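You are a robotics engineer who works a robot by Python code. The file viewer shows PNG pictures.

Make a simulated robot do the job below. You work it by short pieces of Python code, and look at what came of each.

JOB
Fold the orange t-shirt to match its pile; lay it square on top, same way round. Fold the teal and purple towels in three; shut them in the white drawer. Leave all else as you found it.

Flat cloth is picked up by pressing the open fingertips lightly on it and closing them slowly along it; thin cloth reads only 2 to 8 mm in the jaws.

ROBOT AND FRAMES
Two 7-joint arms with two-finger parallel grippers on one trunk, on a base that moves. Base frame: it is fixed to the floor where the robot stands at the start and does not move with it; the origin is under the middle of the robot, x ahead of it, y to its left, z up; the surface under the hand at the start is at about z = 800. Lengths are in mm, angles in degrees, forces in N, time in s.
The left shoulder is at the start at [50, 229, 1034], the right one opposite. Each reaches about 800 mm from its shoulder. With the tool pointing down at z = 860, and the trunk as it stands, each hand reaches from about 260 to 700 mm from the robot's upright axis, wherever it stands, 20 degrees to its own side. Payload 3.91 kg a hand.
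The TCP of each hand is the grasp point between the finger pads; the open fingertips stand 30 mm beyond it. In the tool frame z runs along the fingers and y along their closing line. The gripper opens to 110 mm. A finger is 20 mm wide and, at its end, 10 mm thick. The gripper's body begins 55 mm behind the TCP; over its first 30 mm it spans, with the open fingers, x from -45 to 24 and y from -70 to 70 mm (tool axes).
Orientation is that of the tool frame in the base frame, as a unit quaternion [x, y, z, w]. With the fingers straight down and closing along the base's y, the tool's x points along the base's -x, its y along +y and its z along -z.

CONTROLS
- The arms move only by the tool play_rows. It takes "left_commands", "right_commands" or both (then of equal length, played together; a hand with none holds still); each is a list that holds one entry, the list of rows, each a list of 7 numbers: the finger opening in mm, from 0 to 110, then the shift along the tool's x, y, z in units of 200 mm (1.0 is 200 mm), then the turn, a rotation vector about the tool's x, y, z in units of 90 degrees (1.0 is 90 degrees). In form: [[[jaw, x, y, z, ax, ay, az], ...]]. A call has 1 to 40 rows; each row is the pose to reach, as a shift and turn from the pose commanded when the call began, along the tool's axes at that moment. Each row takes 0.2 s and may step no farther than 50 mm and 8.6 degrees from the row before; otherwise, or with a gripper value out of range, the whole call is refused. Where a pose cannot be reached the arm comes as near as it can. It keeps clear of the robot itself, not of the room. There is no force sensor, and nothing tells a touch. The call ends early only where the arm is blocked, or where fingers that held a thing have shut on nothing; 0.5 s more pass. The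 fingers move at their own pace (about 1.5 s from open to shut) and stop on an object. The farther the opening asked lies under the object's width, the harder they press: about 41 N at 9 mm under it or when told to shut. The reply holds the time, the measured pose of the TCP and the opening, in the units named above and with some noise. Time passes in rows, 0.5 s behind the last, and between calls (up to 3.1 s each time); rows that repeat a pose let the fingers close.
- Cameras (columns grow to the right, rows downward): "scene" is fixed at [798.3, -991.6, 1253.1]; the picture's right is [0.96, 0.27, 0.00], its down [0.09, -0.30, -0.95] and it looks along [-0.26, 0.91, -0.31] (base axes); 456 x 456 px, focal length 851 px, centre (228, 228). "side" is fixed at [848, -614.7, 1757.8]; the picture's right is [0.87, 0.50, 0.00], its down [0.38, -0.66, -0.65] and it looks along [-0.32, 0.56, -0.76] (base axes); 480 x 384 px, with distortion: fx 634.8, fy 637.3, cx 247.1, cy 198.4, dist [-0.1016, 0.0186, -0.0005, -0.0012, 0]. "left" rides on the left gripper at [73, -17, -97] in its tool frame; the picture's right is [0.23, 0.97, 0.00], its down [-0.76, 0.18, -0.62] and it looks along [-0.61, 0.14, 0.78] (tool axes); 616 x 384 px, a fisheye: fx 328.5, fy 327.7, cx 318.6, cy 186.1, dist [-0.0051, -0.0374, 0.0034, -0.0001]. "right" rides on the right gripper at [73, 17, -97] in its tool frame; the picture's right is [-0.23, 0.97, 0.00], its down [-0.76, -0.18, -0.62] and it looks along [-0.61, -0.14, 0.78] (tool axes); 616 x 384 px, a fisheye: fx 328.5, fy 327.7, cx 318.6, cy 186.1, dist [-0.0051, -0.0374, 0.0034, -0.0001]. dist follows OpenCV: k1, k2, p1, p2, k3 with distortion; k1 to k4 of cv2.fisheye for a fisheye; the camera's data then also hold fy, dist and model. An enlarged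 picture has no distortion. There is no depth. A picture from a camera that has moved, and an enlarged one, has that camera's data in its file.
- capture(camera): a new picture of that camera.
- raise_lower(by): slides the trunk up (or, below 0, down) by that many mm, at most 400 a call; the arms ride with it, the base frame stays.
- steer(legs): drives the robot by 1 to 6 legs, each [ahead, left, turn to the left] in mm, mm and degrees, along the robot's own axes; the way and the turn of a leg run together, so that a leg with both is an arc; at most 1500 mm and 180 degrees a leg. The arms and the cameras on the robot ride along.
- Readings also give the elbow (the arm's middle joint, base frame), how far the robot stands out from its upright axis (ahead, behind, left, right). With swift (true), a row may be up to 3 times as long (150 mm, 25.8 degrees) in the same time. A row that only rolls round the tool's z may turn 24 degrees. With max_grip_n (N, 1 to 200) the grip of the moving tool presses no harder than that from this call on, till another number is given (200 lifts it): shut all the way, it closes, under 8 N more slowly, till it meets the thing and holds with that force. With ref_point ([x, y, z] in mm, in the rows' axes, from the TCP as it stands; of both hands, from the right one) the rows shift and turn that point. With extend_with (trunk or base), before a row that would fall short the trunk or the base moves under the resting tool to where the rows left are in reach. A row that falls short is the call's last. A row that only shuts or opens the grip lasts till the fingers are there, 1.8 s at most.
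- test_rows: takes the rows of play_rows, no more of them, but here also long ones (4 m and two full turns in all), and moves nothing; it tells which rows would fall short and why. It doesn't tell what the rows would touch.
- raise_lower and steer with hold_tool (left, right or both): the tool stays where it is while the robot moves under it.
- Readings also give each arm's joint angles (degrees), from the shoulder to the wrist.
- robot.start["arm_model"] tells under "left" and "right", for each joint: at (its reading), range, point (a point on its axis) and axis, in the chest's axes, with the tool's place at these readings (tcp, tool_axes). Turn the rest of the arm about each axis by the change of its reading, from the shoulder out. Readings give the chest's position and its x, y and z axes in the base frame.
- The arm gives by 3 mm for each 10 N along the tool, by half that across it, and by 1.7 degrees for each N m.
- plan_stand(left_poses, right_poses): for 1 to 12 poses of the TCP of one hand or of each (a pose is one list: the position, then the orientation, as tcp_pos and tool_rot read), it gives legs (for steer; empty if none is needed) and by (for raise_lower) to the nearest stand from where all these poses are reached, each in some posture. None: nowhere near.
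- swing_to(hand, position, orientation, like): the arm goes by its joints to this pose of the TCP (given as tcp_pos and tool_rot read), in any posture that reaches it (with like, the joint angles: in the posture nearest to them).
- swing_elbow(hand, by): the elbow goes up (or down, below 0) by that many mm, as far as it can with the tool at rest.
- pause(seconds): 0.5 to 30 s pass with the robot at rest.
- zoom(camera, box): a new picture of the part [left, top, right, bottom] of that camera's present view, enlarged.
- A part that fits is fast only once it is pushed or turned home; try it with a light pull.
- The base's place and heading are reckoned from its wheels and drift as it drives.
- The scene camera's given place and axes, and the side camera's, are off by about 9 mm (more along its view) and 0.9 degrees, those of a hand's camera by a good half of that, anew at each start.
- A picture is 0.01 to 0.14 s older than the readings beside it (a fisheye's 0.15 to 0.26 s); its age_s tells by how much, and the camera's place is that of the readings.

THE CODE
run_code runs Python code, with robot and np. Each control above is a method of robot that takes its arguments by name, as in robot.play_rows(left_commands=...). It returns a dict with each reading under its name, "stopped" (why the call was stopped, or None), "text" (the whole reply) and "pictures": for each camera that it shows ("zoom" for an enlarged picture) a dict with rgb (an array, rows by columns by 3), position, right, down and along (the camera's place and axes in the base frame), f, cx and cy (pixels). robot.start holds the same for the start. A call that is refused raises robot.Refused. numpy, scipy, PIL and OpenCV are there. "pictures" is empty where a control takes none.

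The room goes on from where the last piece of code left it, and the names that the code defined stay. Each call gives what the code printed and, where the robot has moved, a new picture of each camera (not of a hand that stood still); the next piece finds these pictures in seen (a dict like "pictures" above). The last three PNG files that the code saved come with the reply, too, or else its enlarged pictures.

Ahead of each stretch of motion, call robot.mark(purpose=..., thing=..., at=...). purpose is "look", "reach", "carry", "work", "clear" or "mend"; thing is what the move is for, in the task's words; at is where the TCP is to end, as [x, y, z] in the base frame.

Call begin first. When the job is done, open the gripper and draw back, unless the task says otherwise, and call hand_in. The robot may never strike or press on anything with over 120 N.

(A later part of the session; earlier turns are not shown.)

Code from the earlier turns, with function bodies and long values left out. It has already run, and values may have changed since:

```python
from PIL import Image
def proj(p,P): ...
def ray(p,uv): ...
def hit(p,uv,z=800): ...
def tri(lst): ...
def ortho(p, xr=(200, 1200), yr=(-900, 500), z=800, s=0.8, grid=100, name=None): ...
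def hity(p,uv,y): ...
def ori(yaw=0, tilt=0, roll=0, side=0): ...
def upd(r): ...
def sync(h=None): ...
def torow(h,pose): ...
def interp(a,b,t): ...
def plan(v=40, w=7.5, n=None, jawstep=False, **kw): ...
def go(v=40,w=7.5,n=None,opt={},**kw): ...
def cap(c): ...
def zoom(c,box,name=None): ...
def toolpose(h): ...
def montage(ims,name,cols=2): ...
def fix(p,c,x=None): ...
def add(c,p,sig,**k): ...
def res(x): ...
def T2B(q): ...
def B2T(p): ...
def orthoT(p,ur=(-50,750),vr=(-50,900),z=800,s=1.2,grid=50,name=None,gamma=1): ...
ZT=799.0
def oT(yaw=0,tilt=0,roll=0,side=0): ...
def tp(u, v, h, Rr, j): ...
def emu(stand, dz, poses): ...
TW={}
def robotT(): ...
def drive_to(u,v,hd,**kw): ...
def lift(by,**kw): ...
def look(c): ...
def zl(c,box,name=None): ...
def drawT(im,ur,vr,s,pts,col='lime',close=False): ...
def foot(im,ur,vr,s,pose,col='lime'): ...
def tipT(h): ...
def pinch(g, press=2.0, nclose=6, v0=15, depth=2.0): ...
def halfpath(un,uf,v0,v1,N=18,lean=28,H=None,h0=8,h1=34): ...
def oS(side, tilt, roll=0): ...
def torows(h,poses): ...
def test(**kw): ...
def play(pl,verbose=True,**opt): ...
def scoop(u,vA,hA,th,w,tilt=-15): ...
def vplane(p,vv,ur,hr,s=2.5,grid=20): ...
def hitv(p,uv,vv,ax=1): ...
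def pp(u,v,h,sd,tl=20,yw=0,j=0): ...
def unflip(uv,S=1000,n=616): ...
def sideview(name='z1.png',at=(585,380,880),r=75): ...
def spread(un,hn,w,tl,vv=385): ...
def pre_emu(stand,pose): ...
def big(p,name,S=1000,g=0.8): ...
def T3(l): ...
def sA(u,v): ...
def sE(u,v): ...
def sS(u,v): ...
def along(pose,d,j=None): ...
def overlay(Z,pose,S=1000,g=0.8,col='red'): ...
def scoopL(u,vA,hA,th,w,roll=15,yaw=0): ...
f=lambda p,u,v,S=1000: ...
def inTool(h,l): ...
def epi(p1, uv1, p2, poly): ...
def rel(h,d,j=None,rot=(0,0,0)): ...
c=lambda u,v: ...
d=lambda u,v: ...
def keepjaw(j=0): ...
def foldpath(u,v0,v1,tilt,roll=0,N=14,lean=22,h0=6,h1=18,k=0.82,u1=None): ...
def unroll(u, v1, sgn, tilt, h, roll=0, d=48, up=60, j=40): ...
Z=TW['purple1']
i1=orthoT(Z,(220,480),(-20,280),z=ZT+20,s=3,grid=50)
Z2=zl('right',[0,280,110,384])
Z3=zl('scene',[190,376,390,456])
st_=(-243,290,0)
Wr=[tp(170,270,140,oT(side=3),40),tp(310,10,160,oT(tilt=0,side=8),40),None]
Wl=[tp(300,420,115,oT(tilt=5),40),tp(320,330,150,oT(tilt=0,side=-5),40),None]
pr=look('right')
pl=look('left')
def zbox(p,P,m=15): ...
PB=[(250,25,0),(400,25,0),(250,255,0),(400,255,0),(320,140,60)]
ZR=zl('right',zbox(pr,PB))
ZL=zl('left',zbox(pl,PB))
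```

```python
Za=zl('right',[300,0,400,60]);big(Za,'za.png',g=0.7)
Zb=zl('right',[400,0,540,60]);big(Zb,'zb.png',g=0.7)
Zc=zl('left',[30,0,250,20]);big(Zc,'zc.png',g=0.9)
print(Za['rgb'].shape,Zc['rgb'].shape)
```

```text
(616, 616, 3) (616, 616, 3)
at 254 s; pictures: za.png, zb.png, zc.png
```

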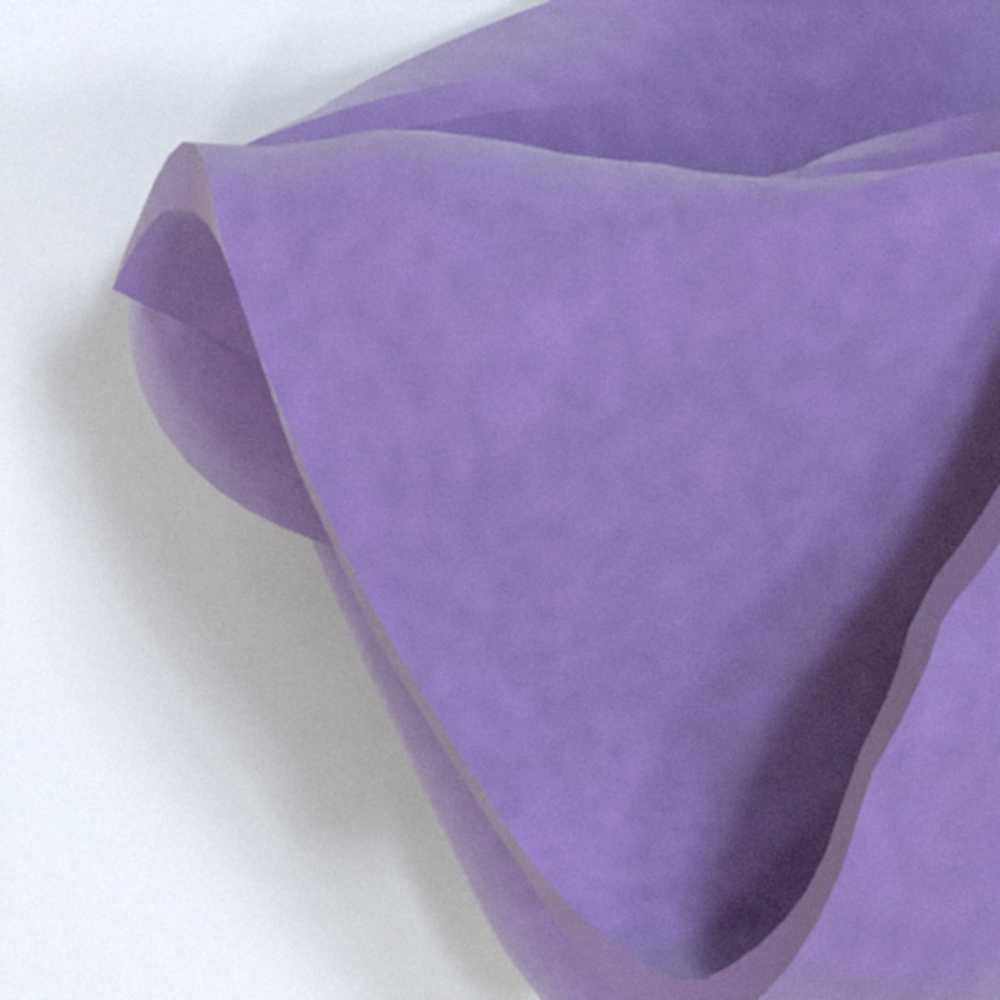

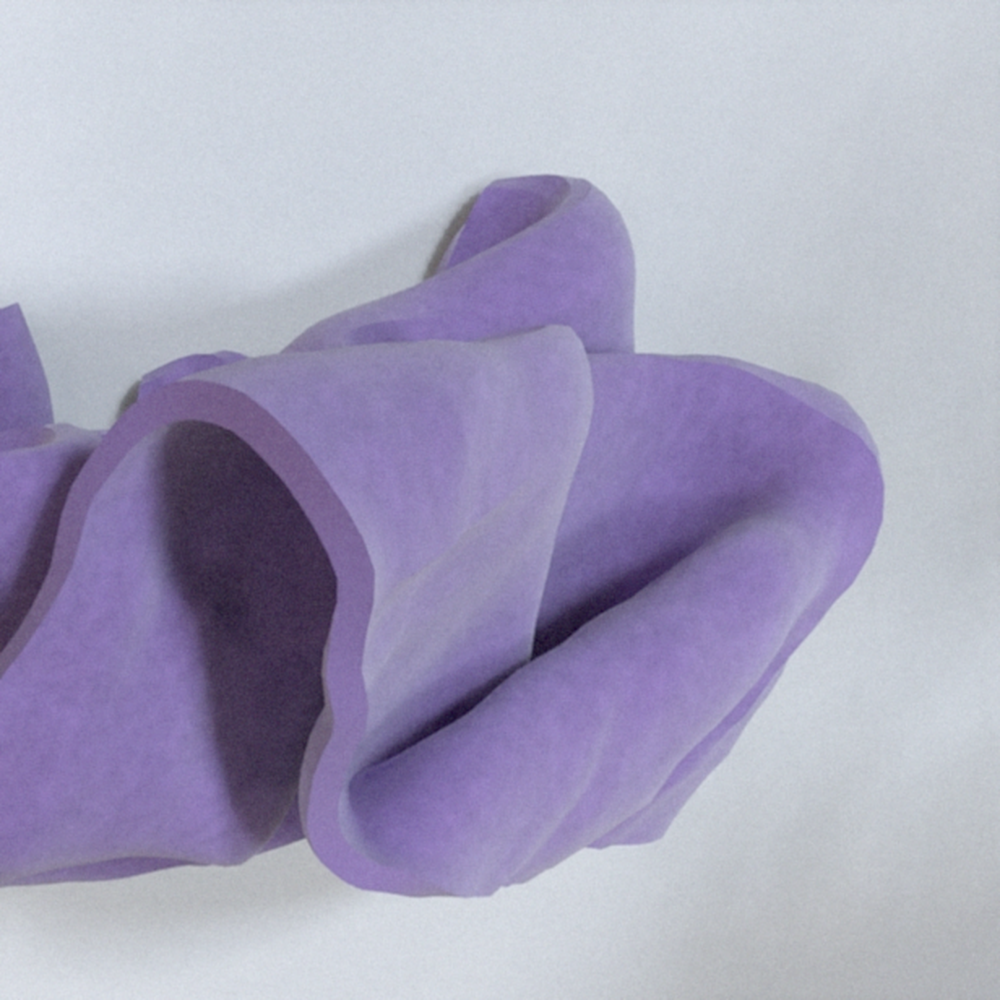

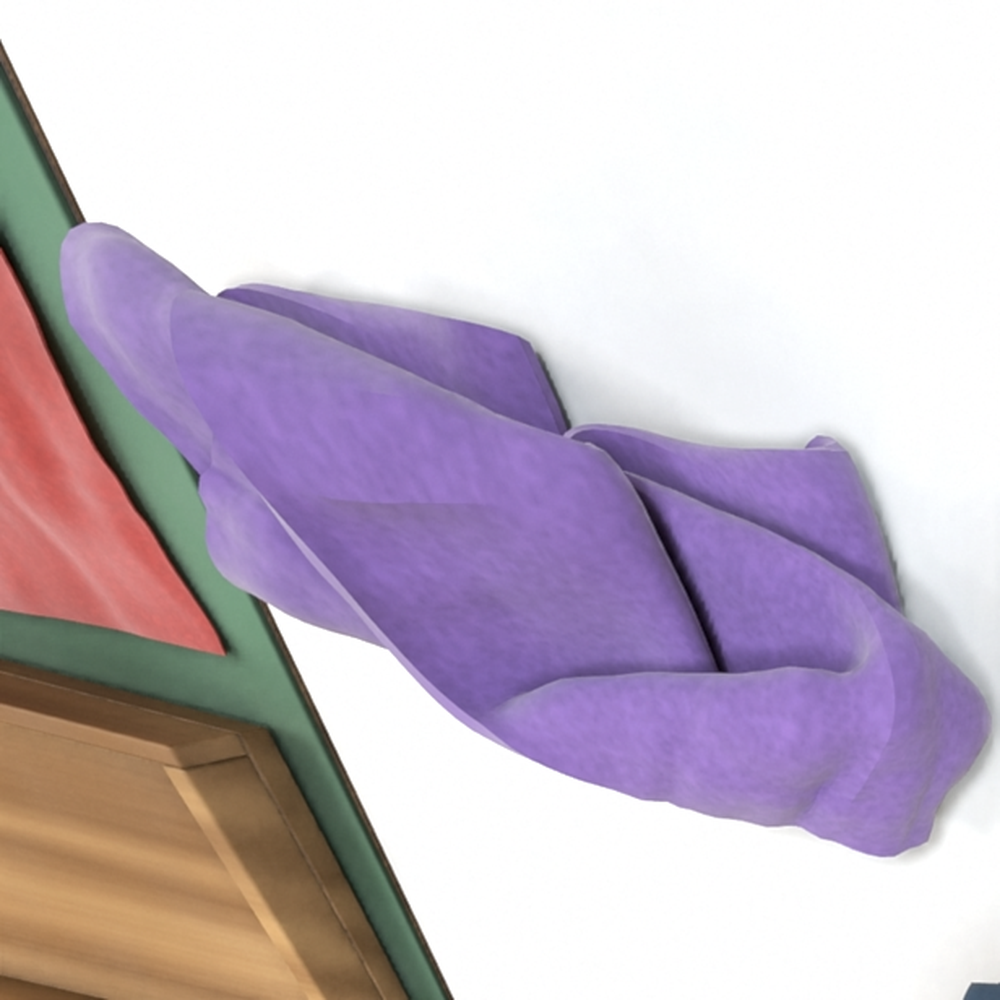

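```python
Z=TW['purple1'];a=Z['rgb']
def crop(p,box,name,S=1400,g=0.7):
    a=p['rgb'];im=Image.fromarray((255*(a/255.)**g).astype(np.uint8)).crop(box);k=S/im.width
    im=im.resize((S,int(im.height*k)),Image.BICUBIC);im.save(name);return im
crop(Z,(50,130,480,360),'c1.png')
crop(TW['purple2'],(180,40,440,210),'c2.png')
Zd=zl('right',[330,0,480,10]);big(Zd,'zd.png',S=1200,g=0.65)
```

```text
at 254 s; pictures: c1.png, c2.png, zd.png
```

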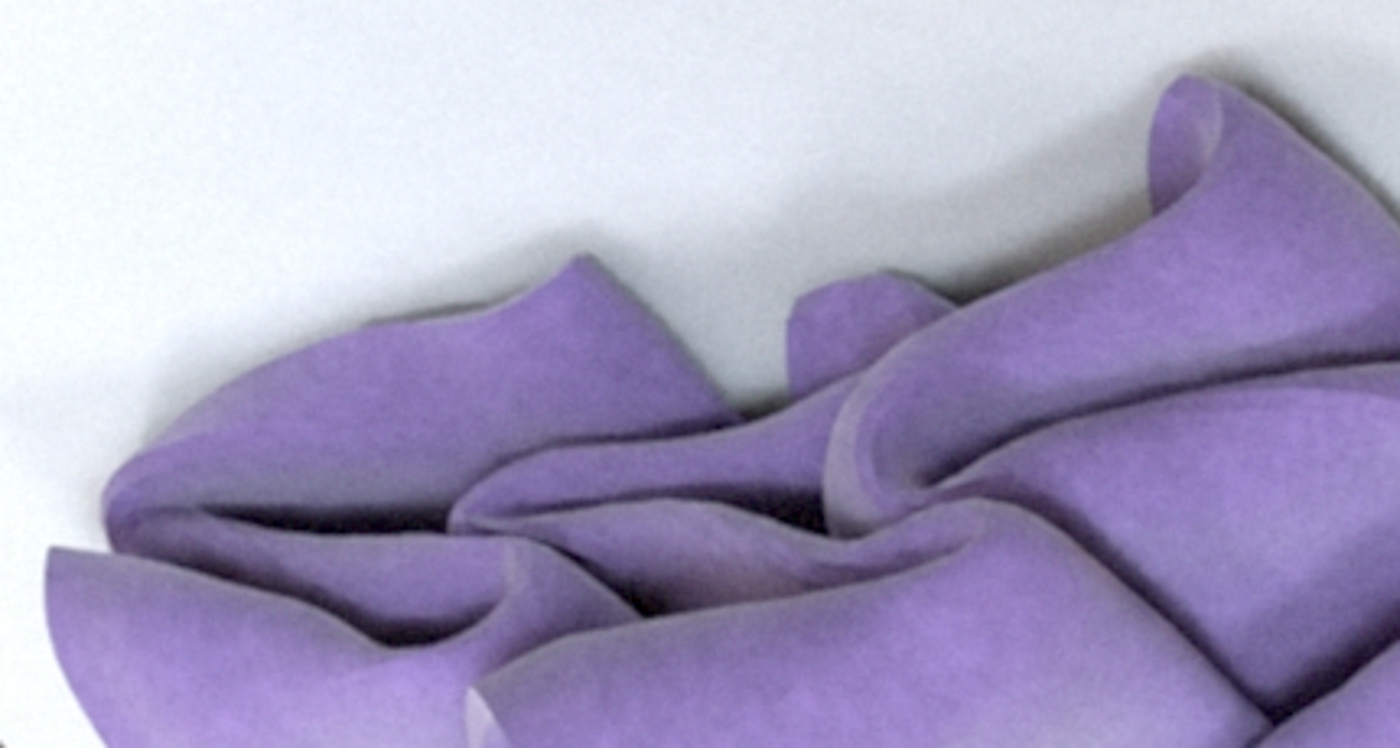

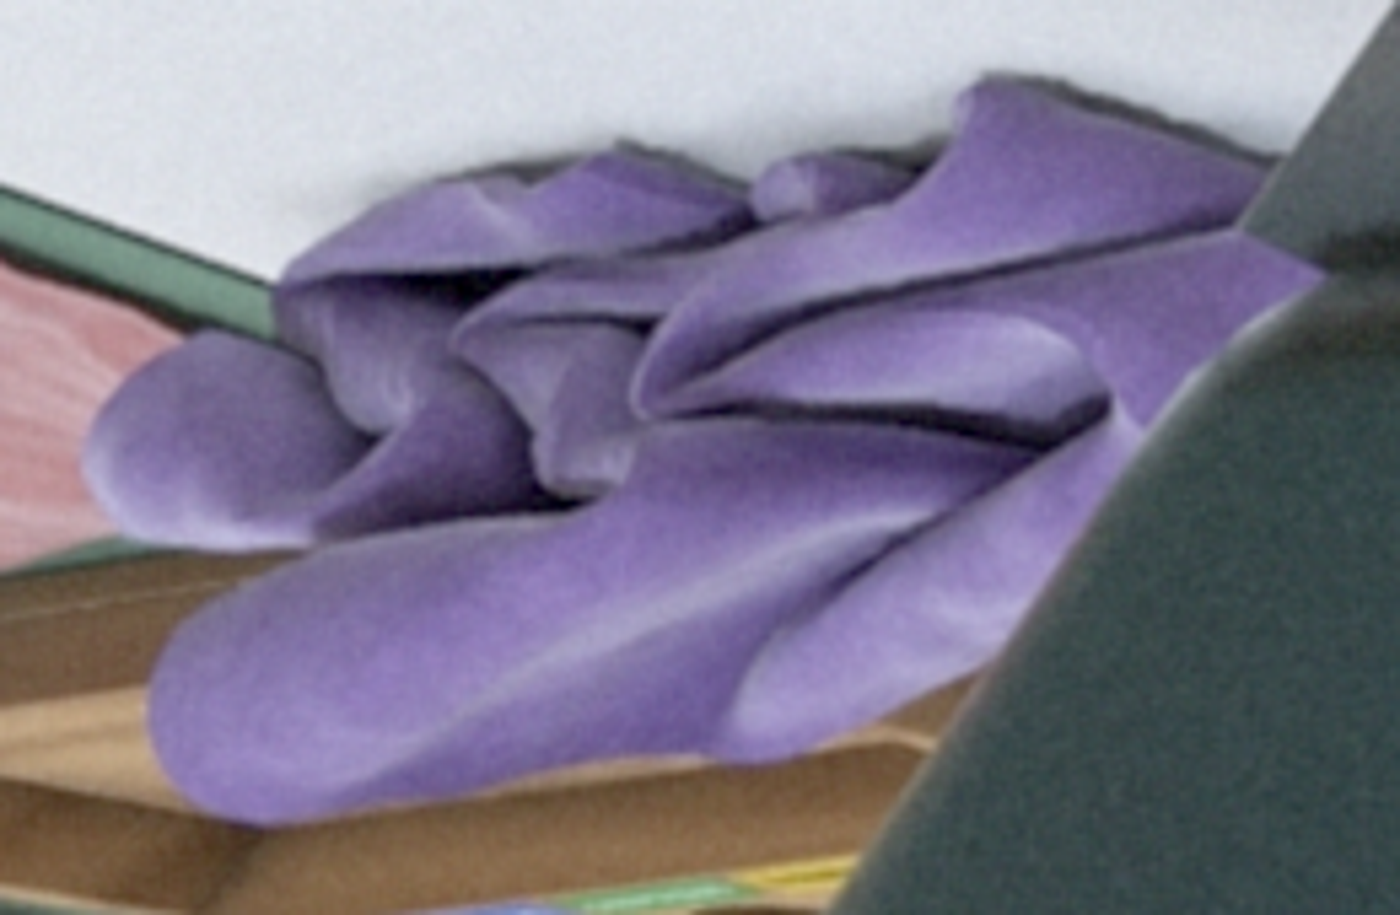

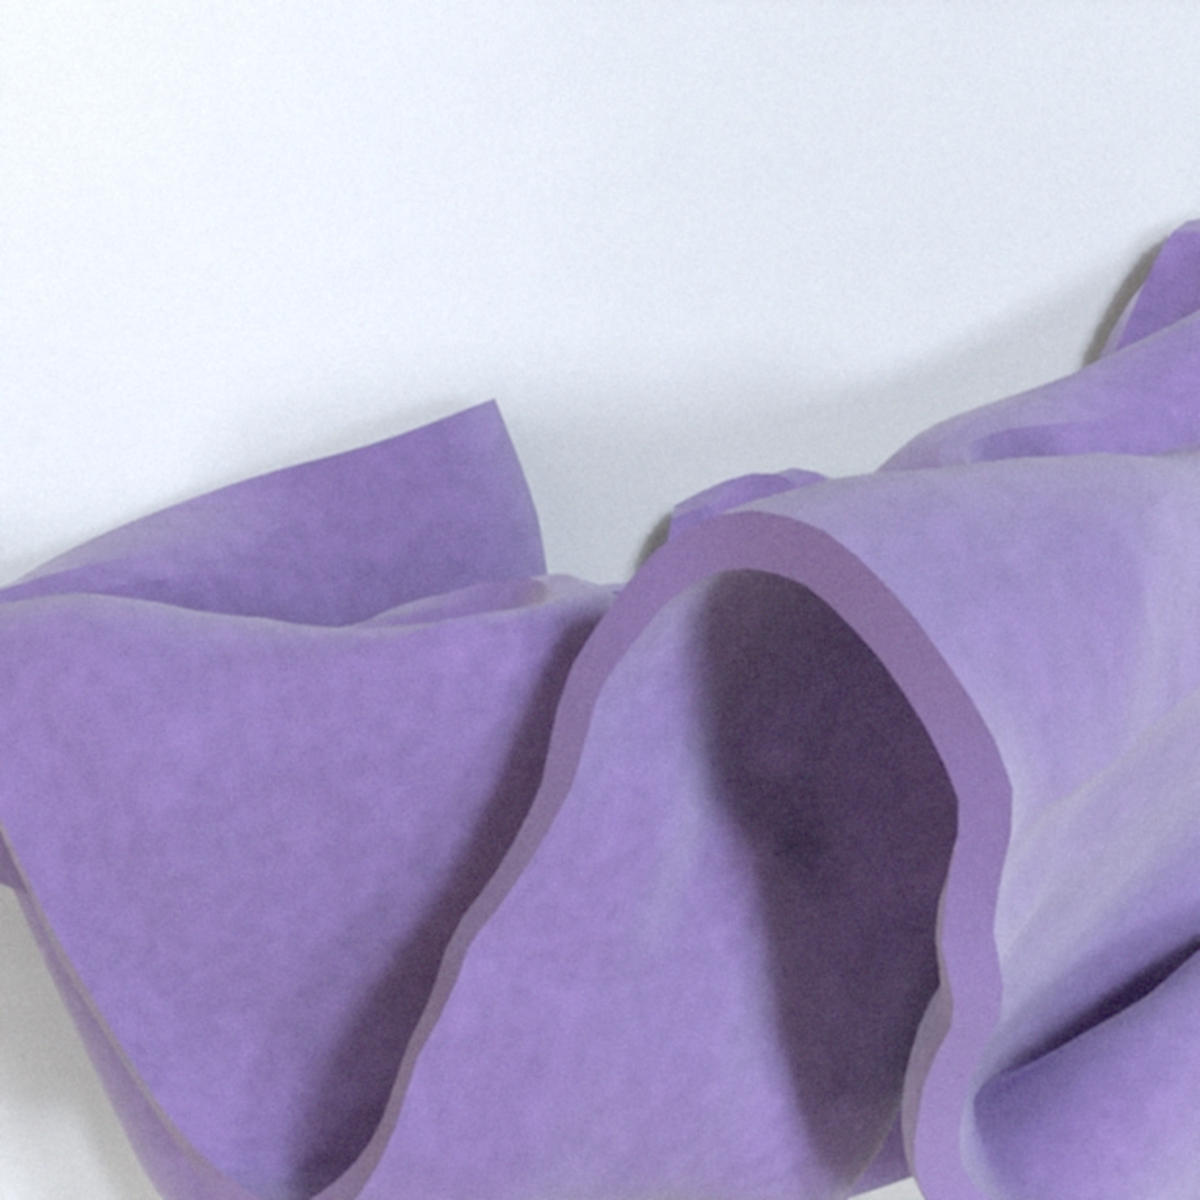

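```python
k=0.616
P1=TW['purple1'];P2=TW['purple2']
c1=lambda x,y:(50+x*430/1400,130+y*430/1400)
c2=lambda x,y:(180+x*260/1400,40+y*260/1400)
zd=lambda x,y:(x*616/1200,y*616/1200)
K=lambda x,y:(x*k,y*k)
print('C  R+L',T3([(Zd,zd(495,400)),(Zc,K(528,341))]))
print('C  R+P1',T3([(Zd,zd(495,400)),(P1,c1(583,255))]))
print('C  R+P2',T3([(Zd,zd(495,400)),(P2,c2(618,150))]))
for nm,p_,uv in [('Zd',Zd,zd(495,400)),('Zc',Zc,K(528,341)),('P1',P1,c1(583,255)),('P2',P2,c2(618,150))]:
    print(nm,B2T(hit(p_,uv,ZT+8)).round(1))
print('D',T3([(Zb,K(490,180)),(Zc,K(815,437))]),T3([(Zb,K(560,180)),(Zc,K(850,450))]))
print('A tip',T3([(Za,K(115,288)),(P1,c1(50,548))]))
print('A ridge',T3(epi(Za,K(188,143),P1,[K(105,487),K(108,540),K(135,590),K(190,630)])))
print('A ridge L',T3(epi(Za,K(188,143),Zc,[K(100,223),K(68,235),K(62,280),K(85,335),K(140,400)])))
print('A tip L',T3(epi(Za,K(115,288),Zc,[K(140,245),K(100,223),K(68,235),K(62,280),K(85,335)])))
print('A tip P2',T3(epi(Za,K(115,288),P2,[c2(300,350),c2(210,330),c2(130,380),c2(85,450),c2(120,525)])))
print('A ridge P2',T3(epi(Za,K(188,143),P2,[c2(210,330),c2(130,380),c2(85,450),c2(120,525),c2(200,548)])))
print('valley',T3([(ZR,K(290,452)),(P1,K(320,727))]))
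print('arch',T3([(ZR,K(500,100)),(P1,K(317,556))]))
for q in [(400,130),(600,155),(770,177)]:
    print('ridge',q,T3(epi(Za,K(*q),P2,[c2(85,450),c2(120,525),c2(200,548),c2(310,545)])))
for q in [(260,350),(300,470),(360,610),(450,750),(560,900)]:
    print('hem',q,T3(epi(Za,K(*q),P1,[K(105,487),K(108,540),K(135,590),K(190,630),K(250,652),K(310,695),K(320,727)])))
print('table edge',[B2T(hit(ZR,K(*q),ZT)).round() for q in [(8,480),(145,960)]],[B2T(hit(Zc,K(*q),ZT)).round() for q in [(85,222),(440,990)]])
print(B2T(Za['position'])-[0,0,ZT],B2T(Zc['position'])-[0,0,ZT])
```

```text
C  R+L (array([254., 112.,   3.]), [0.8, 0.8])
C  R+P1 (array([257., 115.,  -2.]), [2.3, 2.3])
C  R+P2 (array([261., 116.,   2.]), [6.0, 6.0])
Zd [254.7 110.4 807. ]
Zc [253.4 116.8 807. ]
P1 [254.2 120.8 807. ]
P2 [259.  131.6 807. ]
D (array([256., 194.,   4.]), [0.0, 0.0]) (array([258., 205.,   6.]), [0.9, 0.9])
A tip (array([268.,  33.,  13.]), [1.1, 1.1])
A ridge (array([260.,  40.,  26.]), [2.5, 2.5])
A ridge L (array([257.,  38.,  38.]), [0.0, 0.0])
A tip L (array([264.,  30.,  40.]), [0.0, 0.0])
A tip P2 (array([268.,  32.,  30.]), [3.1, 3.1])
A ridge P2 (array([262.,  40.,  33.]), [5.4, 5.4])
valley (array([332.,  64.,  52.]), [1.4, 1.4])
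arch (array([265., 108.,  75.]), [1.2, 1.2])
ridge (400, 130) (array([262.,  53.,  47.]), [3.3, 3.3])
ridge (600, 155) (array([263.,  65.,  52.]), [0.0, 0.0])
ridge (770, 177) (array([266.,  76.,  59.]), [0.1, 0.1])
hem (260, 350) (array([271.,  40.,  39.]), [0.0, 0.0])
hem (300, 470) (array([279.,  41.,  44.]), [0.1, 0.1])
hem (360, 610) (array([290.,  44.,  44.]), [0.0, 0.0])
hem (450, 750) (array([303.,  49.,  43.]), [0.0, 0.0])
hem (560, 900) (array([318.,  57.,  42.]), [0.0, 0.0])
table edge [array([336., -12., 799.]), array([563., -16., 799.])] [array([256.,  -9., 799.]), array([513., -16., 799.])]
[236.36626847   5.12061238 292.41794338] [252.26512067 320.59626246 267.22990586]
at 254 s; pictures: none, as the robot has not moved
```

```python
for yaw,tilt,side in [(0,25,0),(-15,25,0),(-25,25,0),(0,25,-10)]:
    Rr=oT(yaw=yaw,tilt=tilt,side=side)
    print(yaw,tilt,side,test(left=[tp(225,110,70,Rr,36),tp(266,92,2,Rr,36)])[:300])
ur,vr,s=(230,310),(10,170),6
ims=[]
for p_ in (Zd,Zc,P1):
    ims.append(orthoT(p_,ur,vr,z=ZT+6,s=s,grid=20,gamma=0.7))
montage(ims,'o.png',cols=1)
```

```text
0 25 0 left hand would fall short: row 2 (row 2: joint 2 at its end (1 is at the shoulder); short by 10.0 mm and 0.0 degrees; the last pose is in reach with the trunk moved by -100.0 mm; with extend_with the robot looks for a place from which the rows are in reach)
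-15 25 0 every row is in reach
-25 25 0 every row is in reach
0 25 -10 every row is in reach
at 254 s; pictures: scene, side, o.png
```

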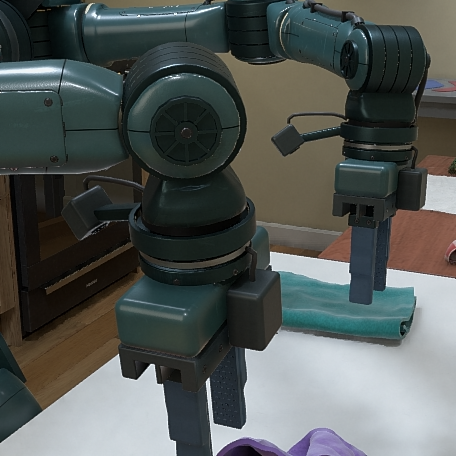

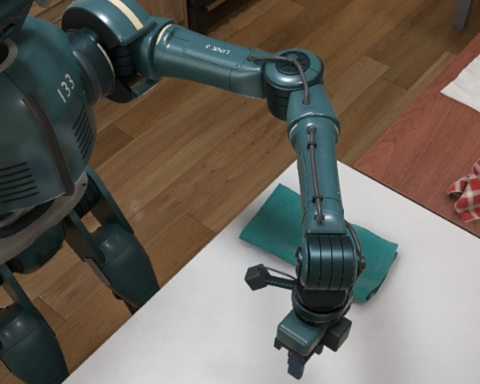

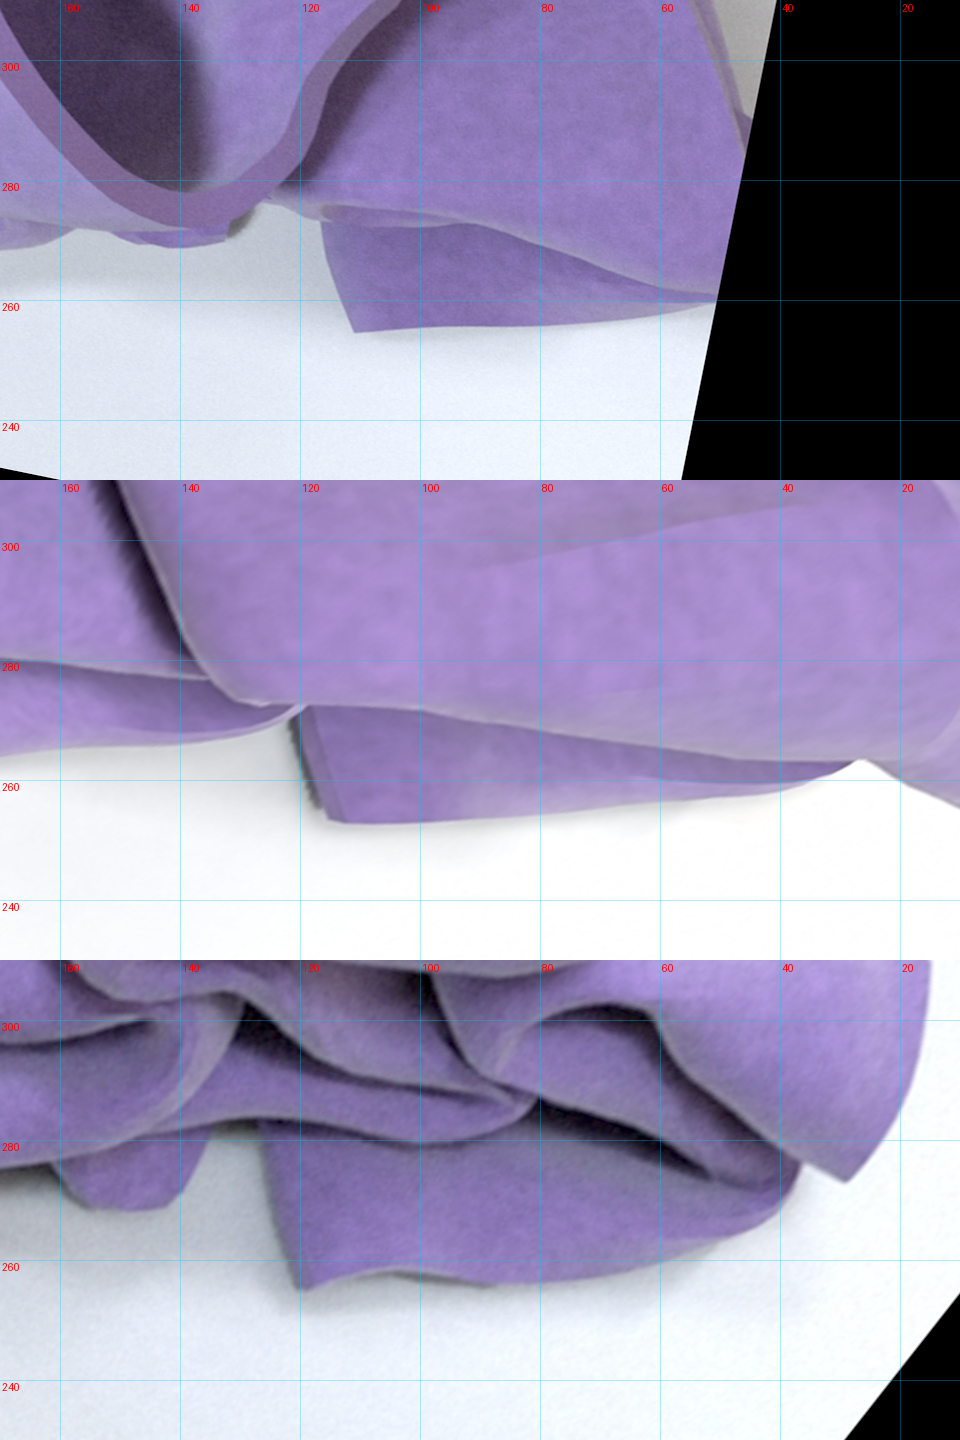

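```python
for tilt,side,yaw in [(15,0,0),(15,-4,0),(15,-6,0),(15,-8,0),(20,-4,0),(20,-6,0),(15,-5,-8),(20,-4,-8)]:
    Rr=oT(yaw=yaw,tilt=tilt,side=side)
    print(tilt,side,yaw,test(left=[tp(235,130,70,Rr,36),tp(264,93,0,Rr,36)])[:200])
print(test(right=[tp(250,0,100,oT(tilt=30,roll=-90),36),tp(265,45,25,oT(tilt=45,roll=-90),36),tp(400,170,450,oT(tilt=35,roll=-90),0),tp(45,170,14,oT(tilt=12,roll=-90),0)])[:300])
print(test(left=[tp(400,410,450,oT(tilt=35,roll=0),0),tp(45,410,14,oT(tilt=12,roll=0),0)])[:300])
print(test(left=[tp(440,410,0,oT(tilt=5,roll=-90),0)],right=[tp(440,170,0,oT(tilt=5,roll=-90),0)])[:400])
```

```text
15 0 0 left hand would fall short: row 2 (row 2: joint 2 at its end (1 is at the shoulder); short by 25.0 mm and 0.0 degrees; no clear posture reaches the last pose from here; it does with the base 100.0 mm 
15 -4 0 left hand would fall short: row 2 (row 2: joint 2 at its end (1 is at the shoulder); short by 4.0 mm and 0.0 degrees; the last pose is in reach with the trunk moved by -50.0 mm; with extend_with the r
15 -6 0 every row is in reach
15 -8 0 every row is in reach
20 -4 0 every row is in reach
20 -6 0 every row is in reach
15 -5 -8 every row is in reach
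20 -4 -8 every row is in reach
every row is in reach
every row is in reach
left hand would fall short: row 1 (row 1: joint 4 at its end (1 is at the shoulder); short by 40.0 mm and 17.0 degrees; no clear posture reaches the last pose from here; it does with the base 100.0 mm ahead and 0.0 to the left; it does with the tool turned by [-5.0, -30.0, 0.0] degrees about the base axes; with extend_with the robot looks for a place from which the rows are in reach)
right hand wo
at 254 s; pictures: scene, side
```

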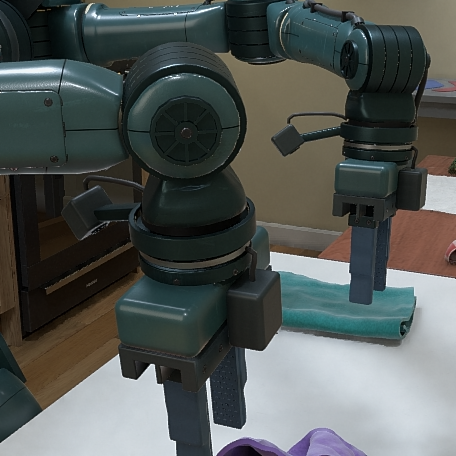

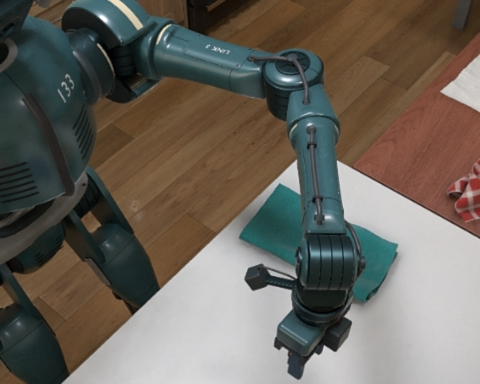

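```python
RC=oT(tilt=17,side=-6)
robot.mark(purpose='reach',thing='purple towel corner',at=[float(x) for x in tp(264,93,2,RC,36)[0]])
Wl=[tp(250,200,115,oT(tilt=12,side=-6),36),tp(243,100,48,RC,36),None]
Wr=[tp(280,-45,140,oT(tilt=15,side=10,roll=-50),38),tp(250,-65,115,oT(tilt=25,side=12,roll=-90),38),None]
print(test(left=Wl[:2],right=Wr[:2]))
go(v=35,w=8,n=[0,0,2],left=Wl,right=Wr)
pl=look('left');pr=look('right')
PB=[(240,60,0),(300,60,0),(240,135,0),(300,135,0)]
ZL=zl('left',zbox(pl,PB));overlay(ZL,tp(264,93,2,RC,36)).save('zl.png')
PB=[(240,20,0),(310,20,0),(240,130,0),(310,130,0),(260,30,60)]
ZR=zl('right',zbox(pr,PB));overlay(ZR,tp(264,93,2,RC,36),g=0.7).save('zr.png')
```

```text
every row is in reach
left tip [243.1  99.7  47.5] err [-0.  -0.3 -0.5] 0.3 open 36.8 J [86.2, -18.0, -106.6, 60.3, 77.7, -66.0, 83.4]
right tip [249.  -64.7 115.6] err [-1.   0.5  0.6] 0.1 open 37.1 J [85.8, 78.8, -94.1, 108.6, -95.3, 54.9, -62.1]
t 257.2
at 257 s; pictures: scene, right, left, side, zl.png, zr.png
```

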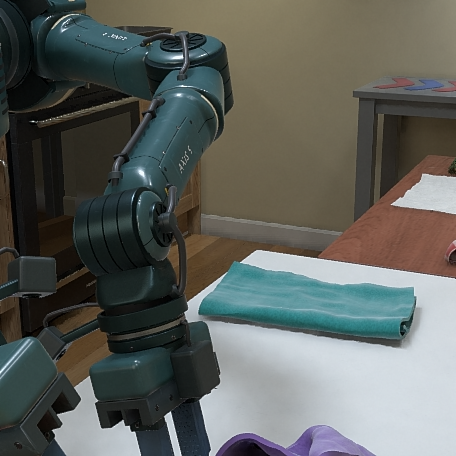

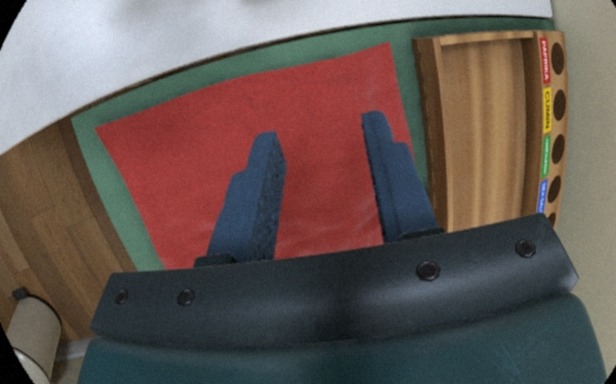

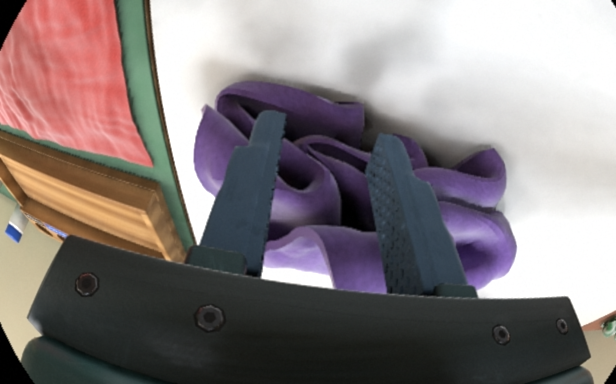

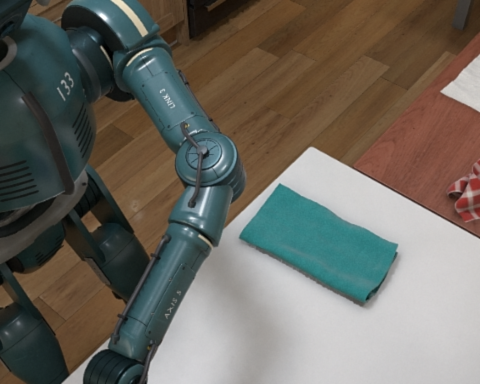

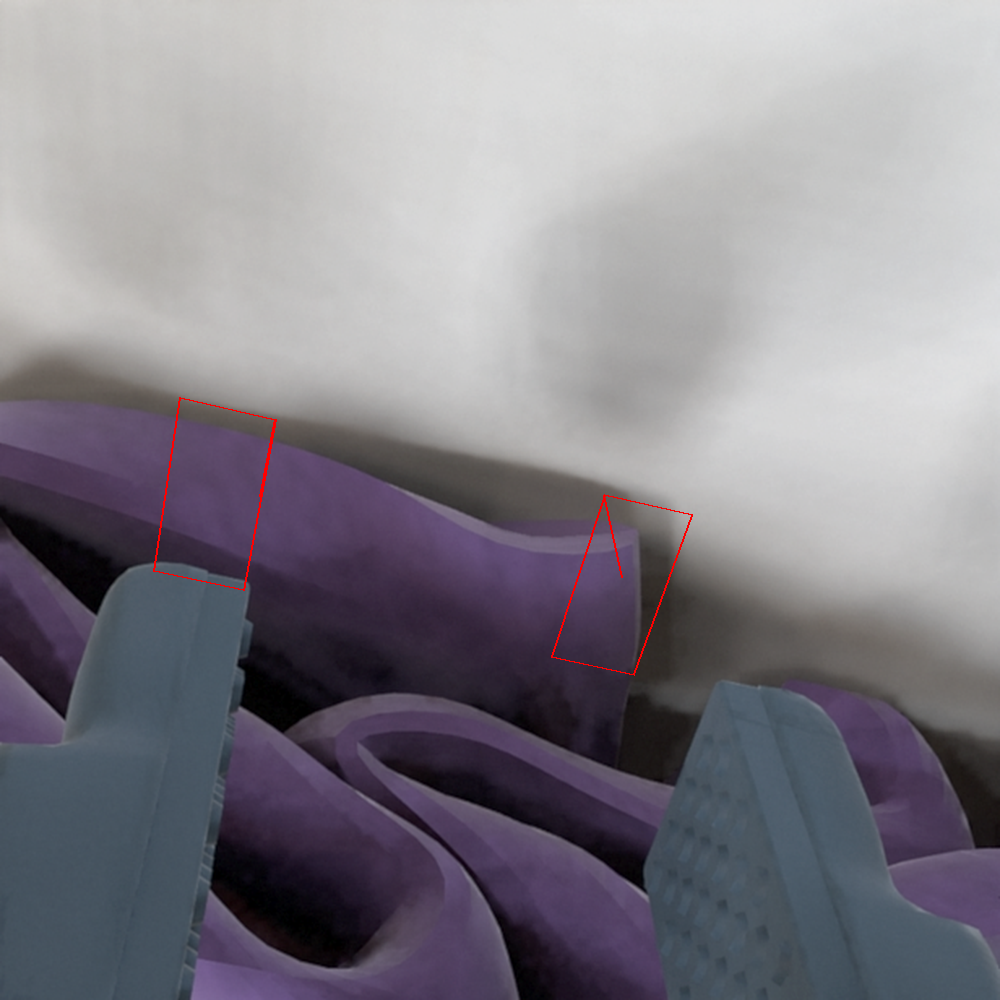

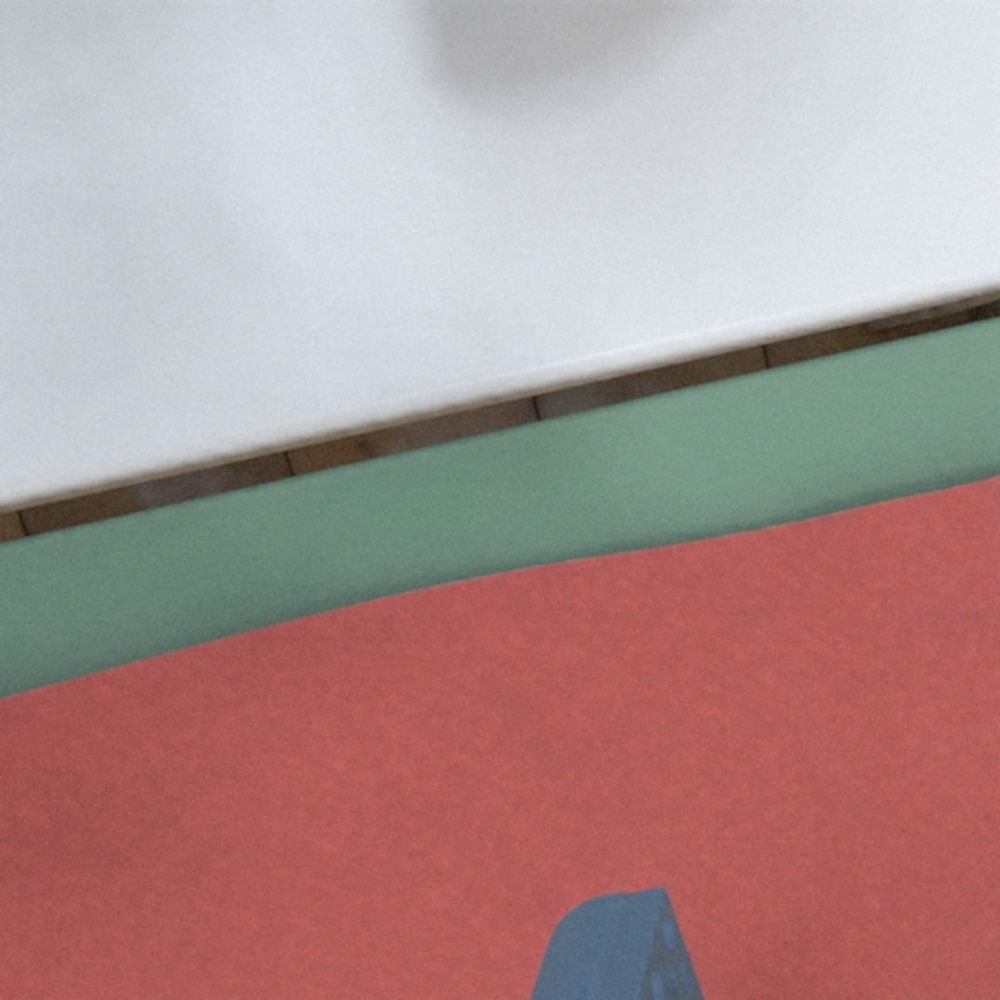

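```python
Ze=zl('left',[180,50,390,260]);big(Ze,'ze.png',S=1200,g=0.55)
Zf=zl('left',[340,100,530,290]);big(Zf,'zf.png',S=1200,g=0.55)
Zg=zl('left',[185,65,275,155]);big(Zg,'zg.png',S=1000,g=0.5)
print(B2T(Ze['position'])-[0,0,ZT])
```

```text
[144.74535549  92.46501831 140.23939533]
at 257 s; pictures: ze.png, zf.png, zg.png
```

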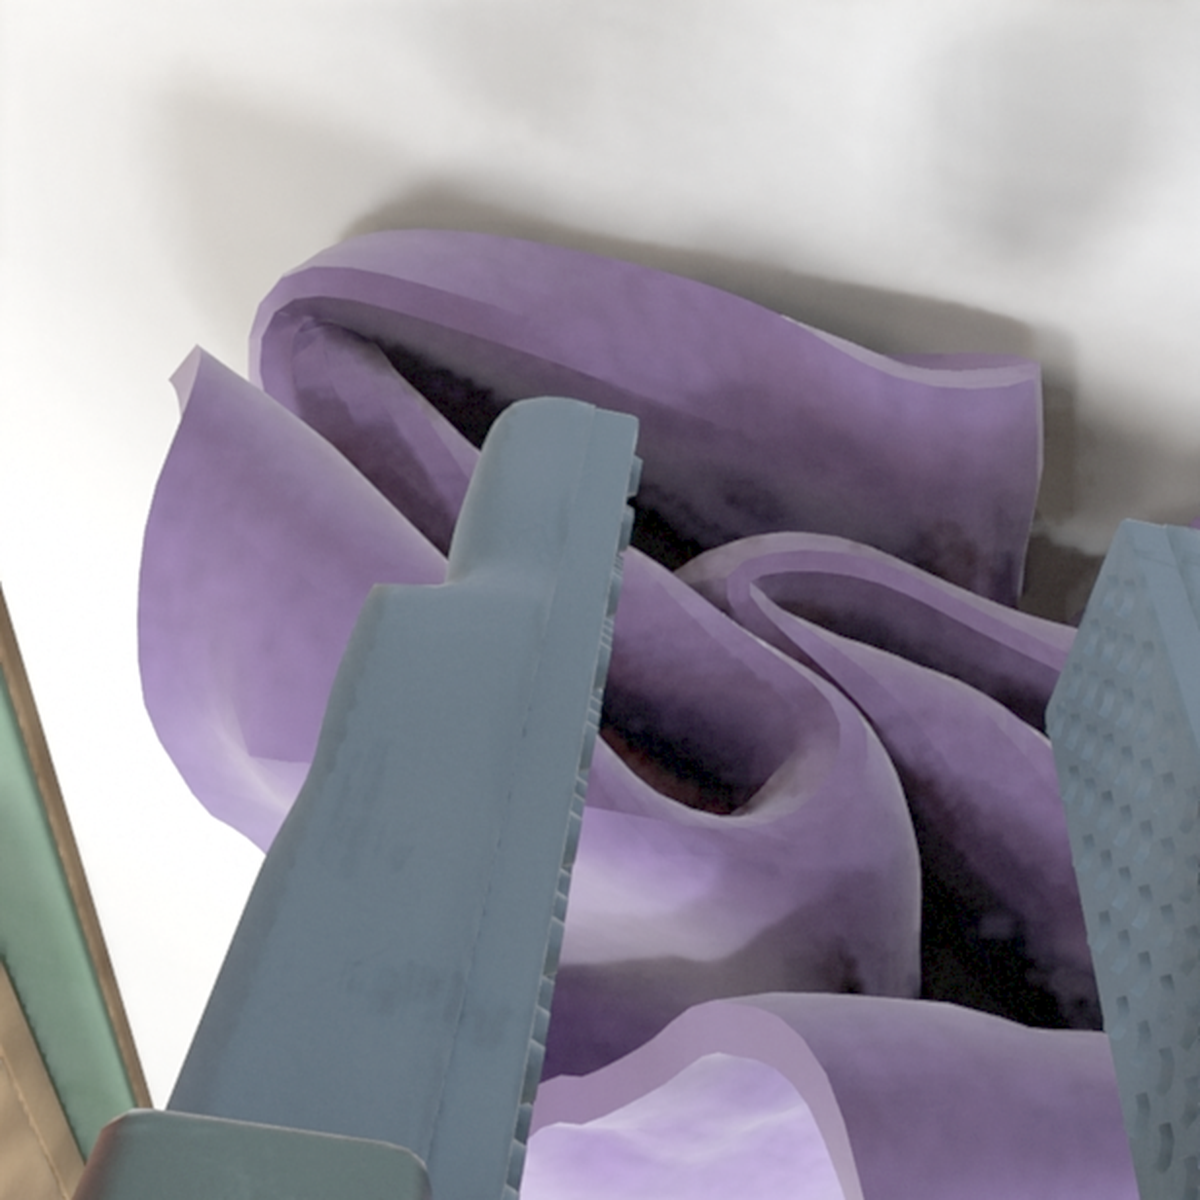

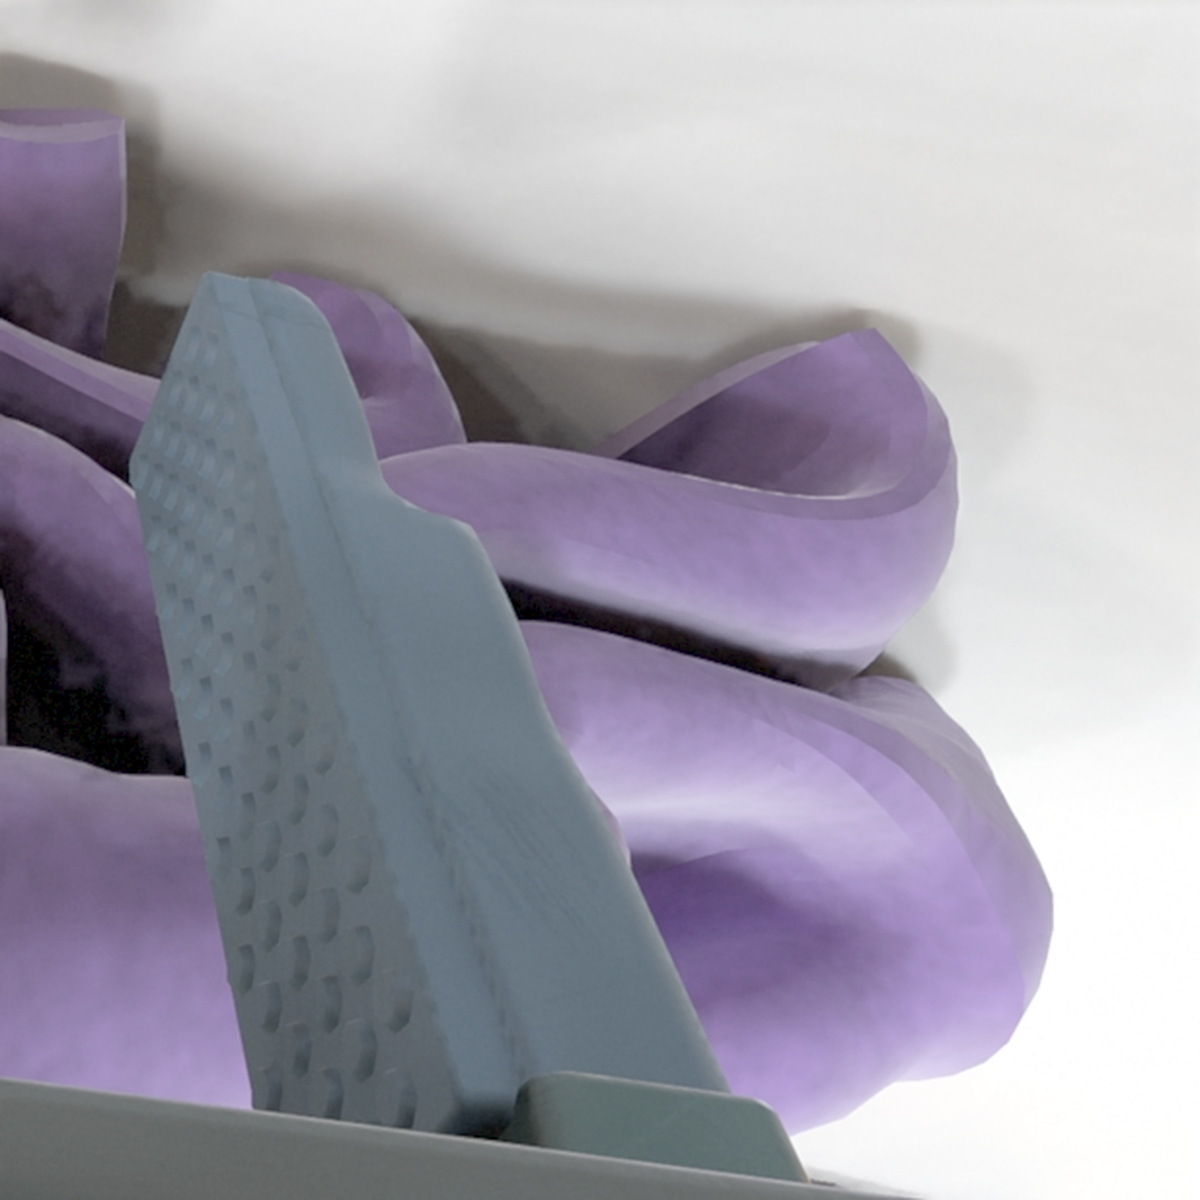

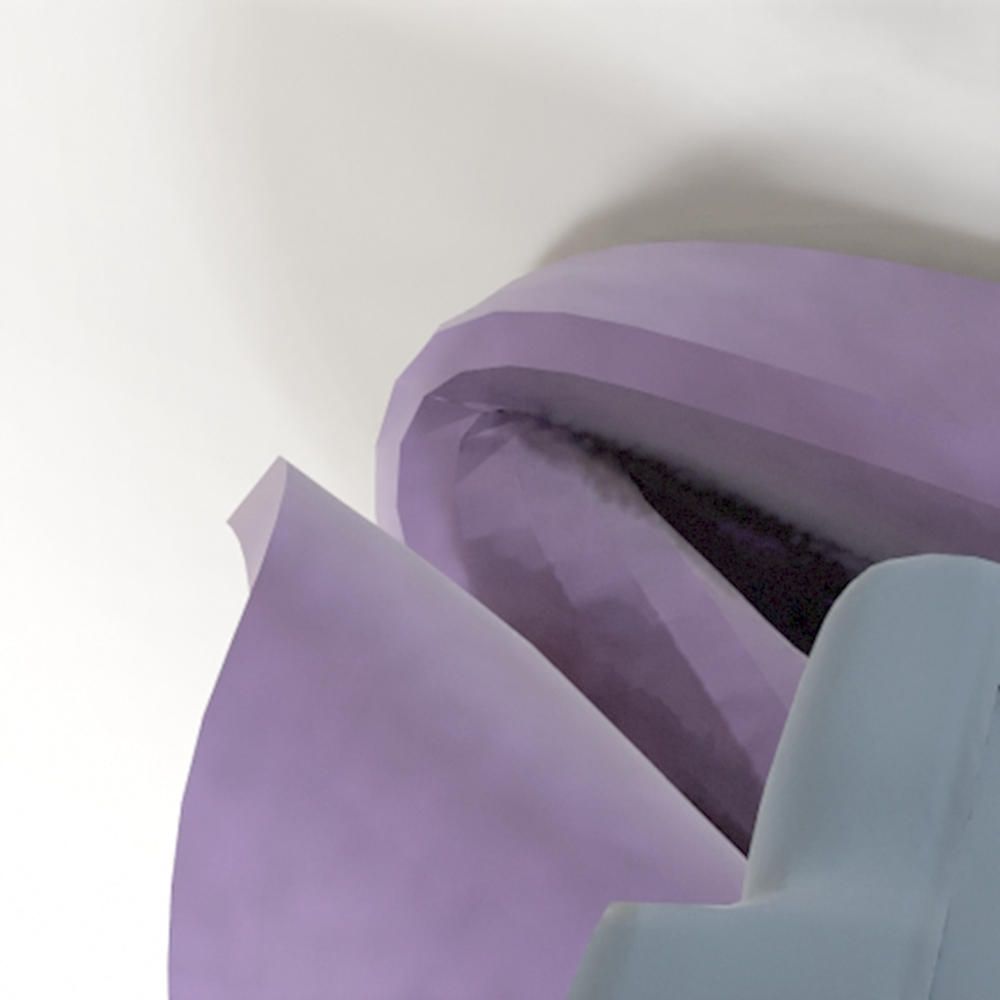

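```python
Zh=zl('left',[305,80,385,160]);big(Zh,'zh.png',S=1000,g=0.5)
crop(Zc,(270,180,380,290),'c1.png',S=900,g=1.2)
E=lambda x,y:(x*616/1200,y*616/1200)
print('C',T3([(Ze,E(1038,366)),(Zd,zd(495,400))]),T3([(Ze,E(1038,366)),(Zc,K(528,341))]))
print('A',T3([(Zg,K(228,522)),(Za,K(115,288))]),T3([(Zg,K(281,458)),(Za,K(115,288))]),T3([(Zg,K(281,458)),(Za,K(188,143))]))
print('D',T3([(Zf,E(875,330)),(Zb,K(490,180))]))
front=[zd(495,400),zd(400,437),zd(300,463),zd(200,492),zd(100,532),zd(20,575)]
for q in [(960,378),(890,362),(780,315),(650,265),(520,235),(400,230)]:
    print(q,T3(epi(Ze,E(*q),Zd,front)))
```

```text
C (array([255., 114.,   1.]), [1.0, 1.0]) (array([253., 114.,   5.]), [0.3, 0.3])
A (array([266.,  32.,  24.]), [0.3, 0.3]) (array([267.,  32.,  18.]), [0.2, 0.2]) (array([257.,  38.,  28.]), [0.8, 0.8])
D (array([256., 198.,   1.]), [1.8, 1.8])
(960, 378) (array([255., 107.,   7.]), [0.1, 0.1])
(890, 362) (array([256., 100.,   6.]), [0.0, 0.0])
(780, 315) (array([256.,  88.,   4.]), [0.0, 0.0])
(650, 265) (array([256.,  74.,   1.]), [0.1, 0.1])
(520, 235) (array([258.,  60.,  -1.]), [0.1, 0.1])
(400, 230) (array([258.,  51.,   6.]), [2.4, 2.4])
at 257 s; pictures: zh.png, c1.png
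```

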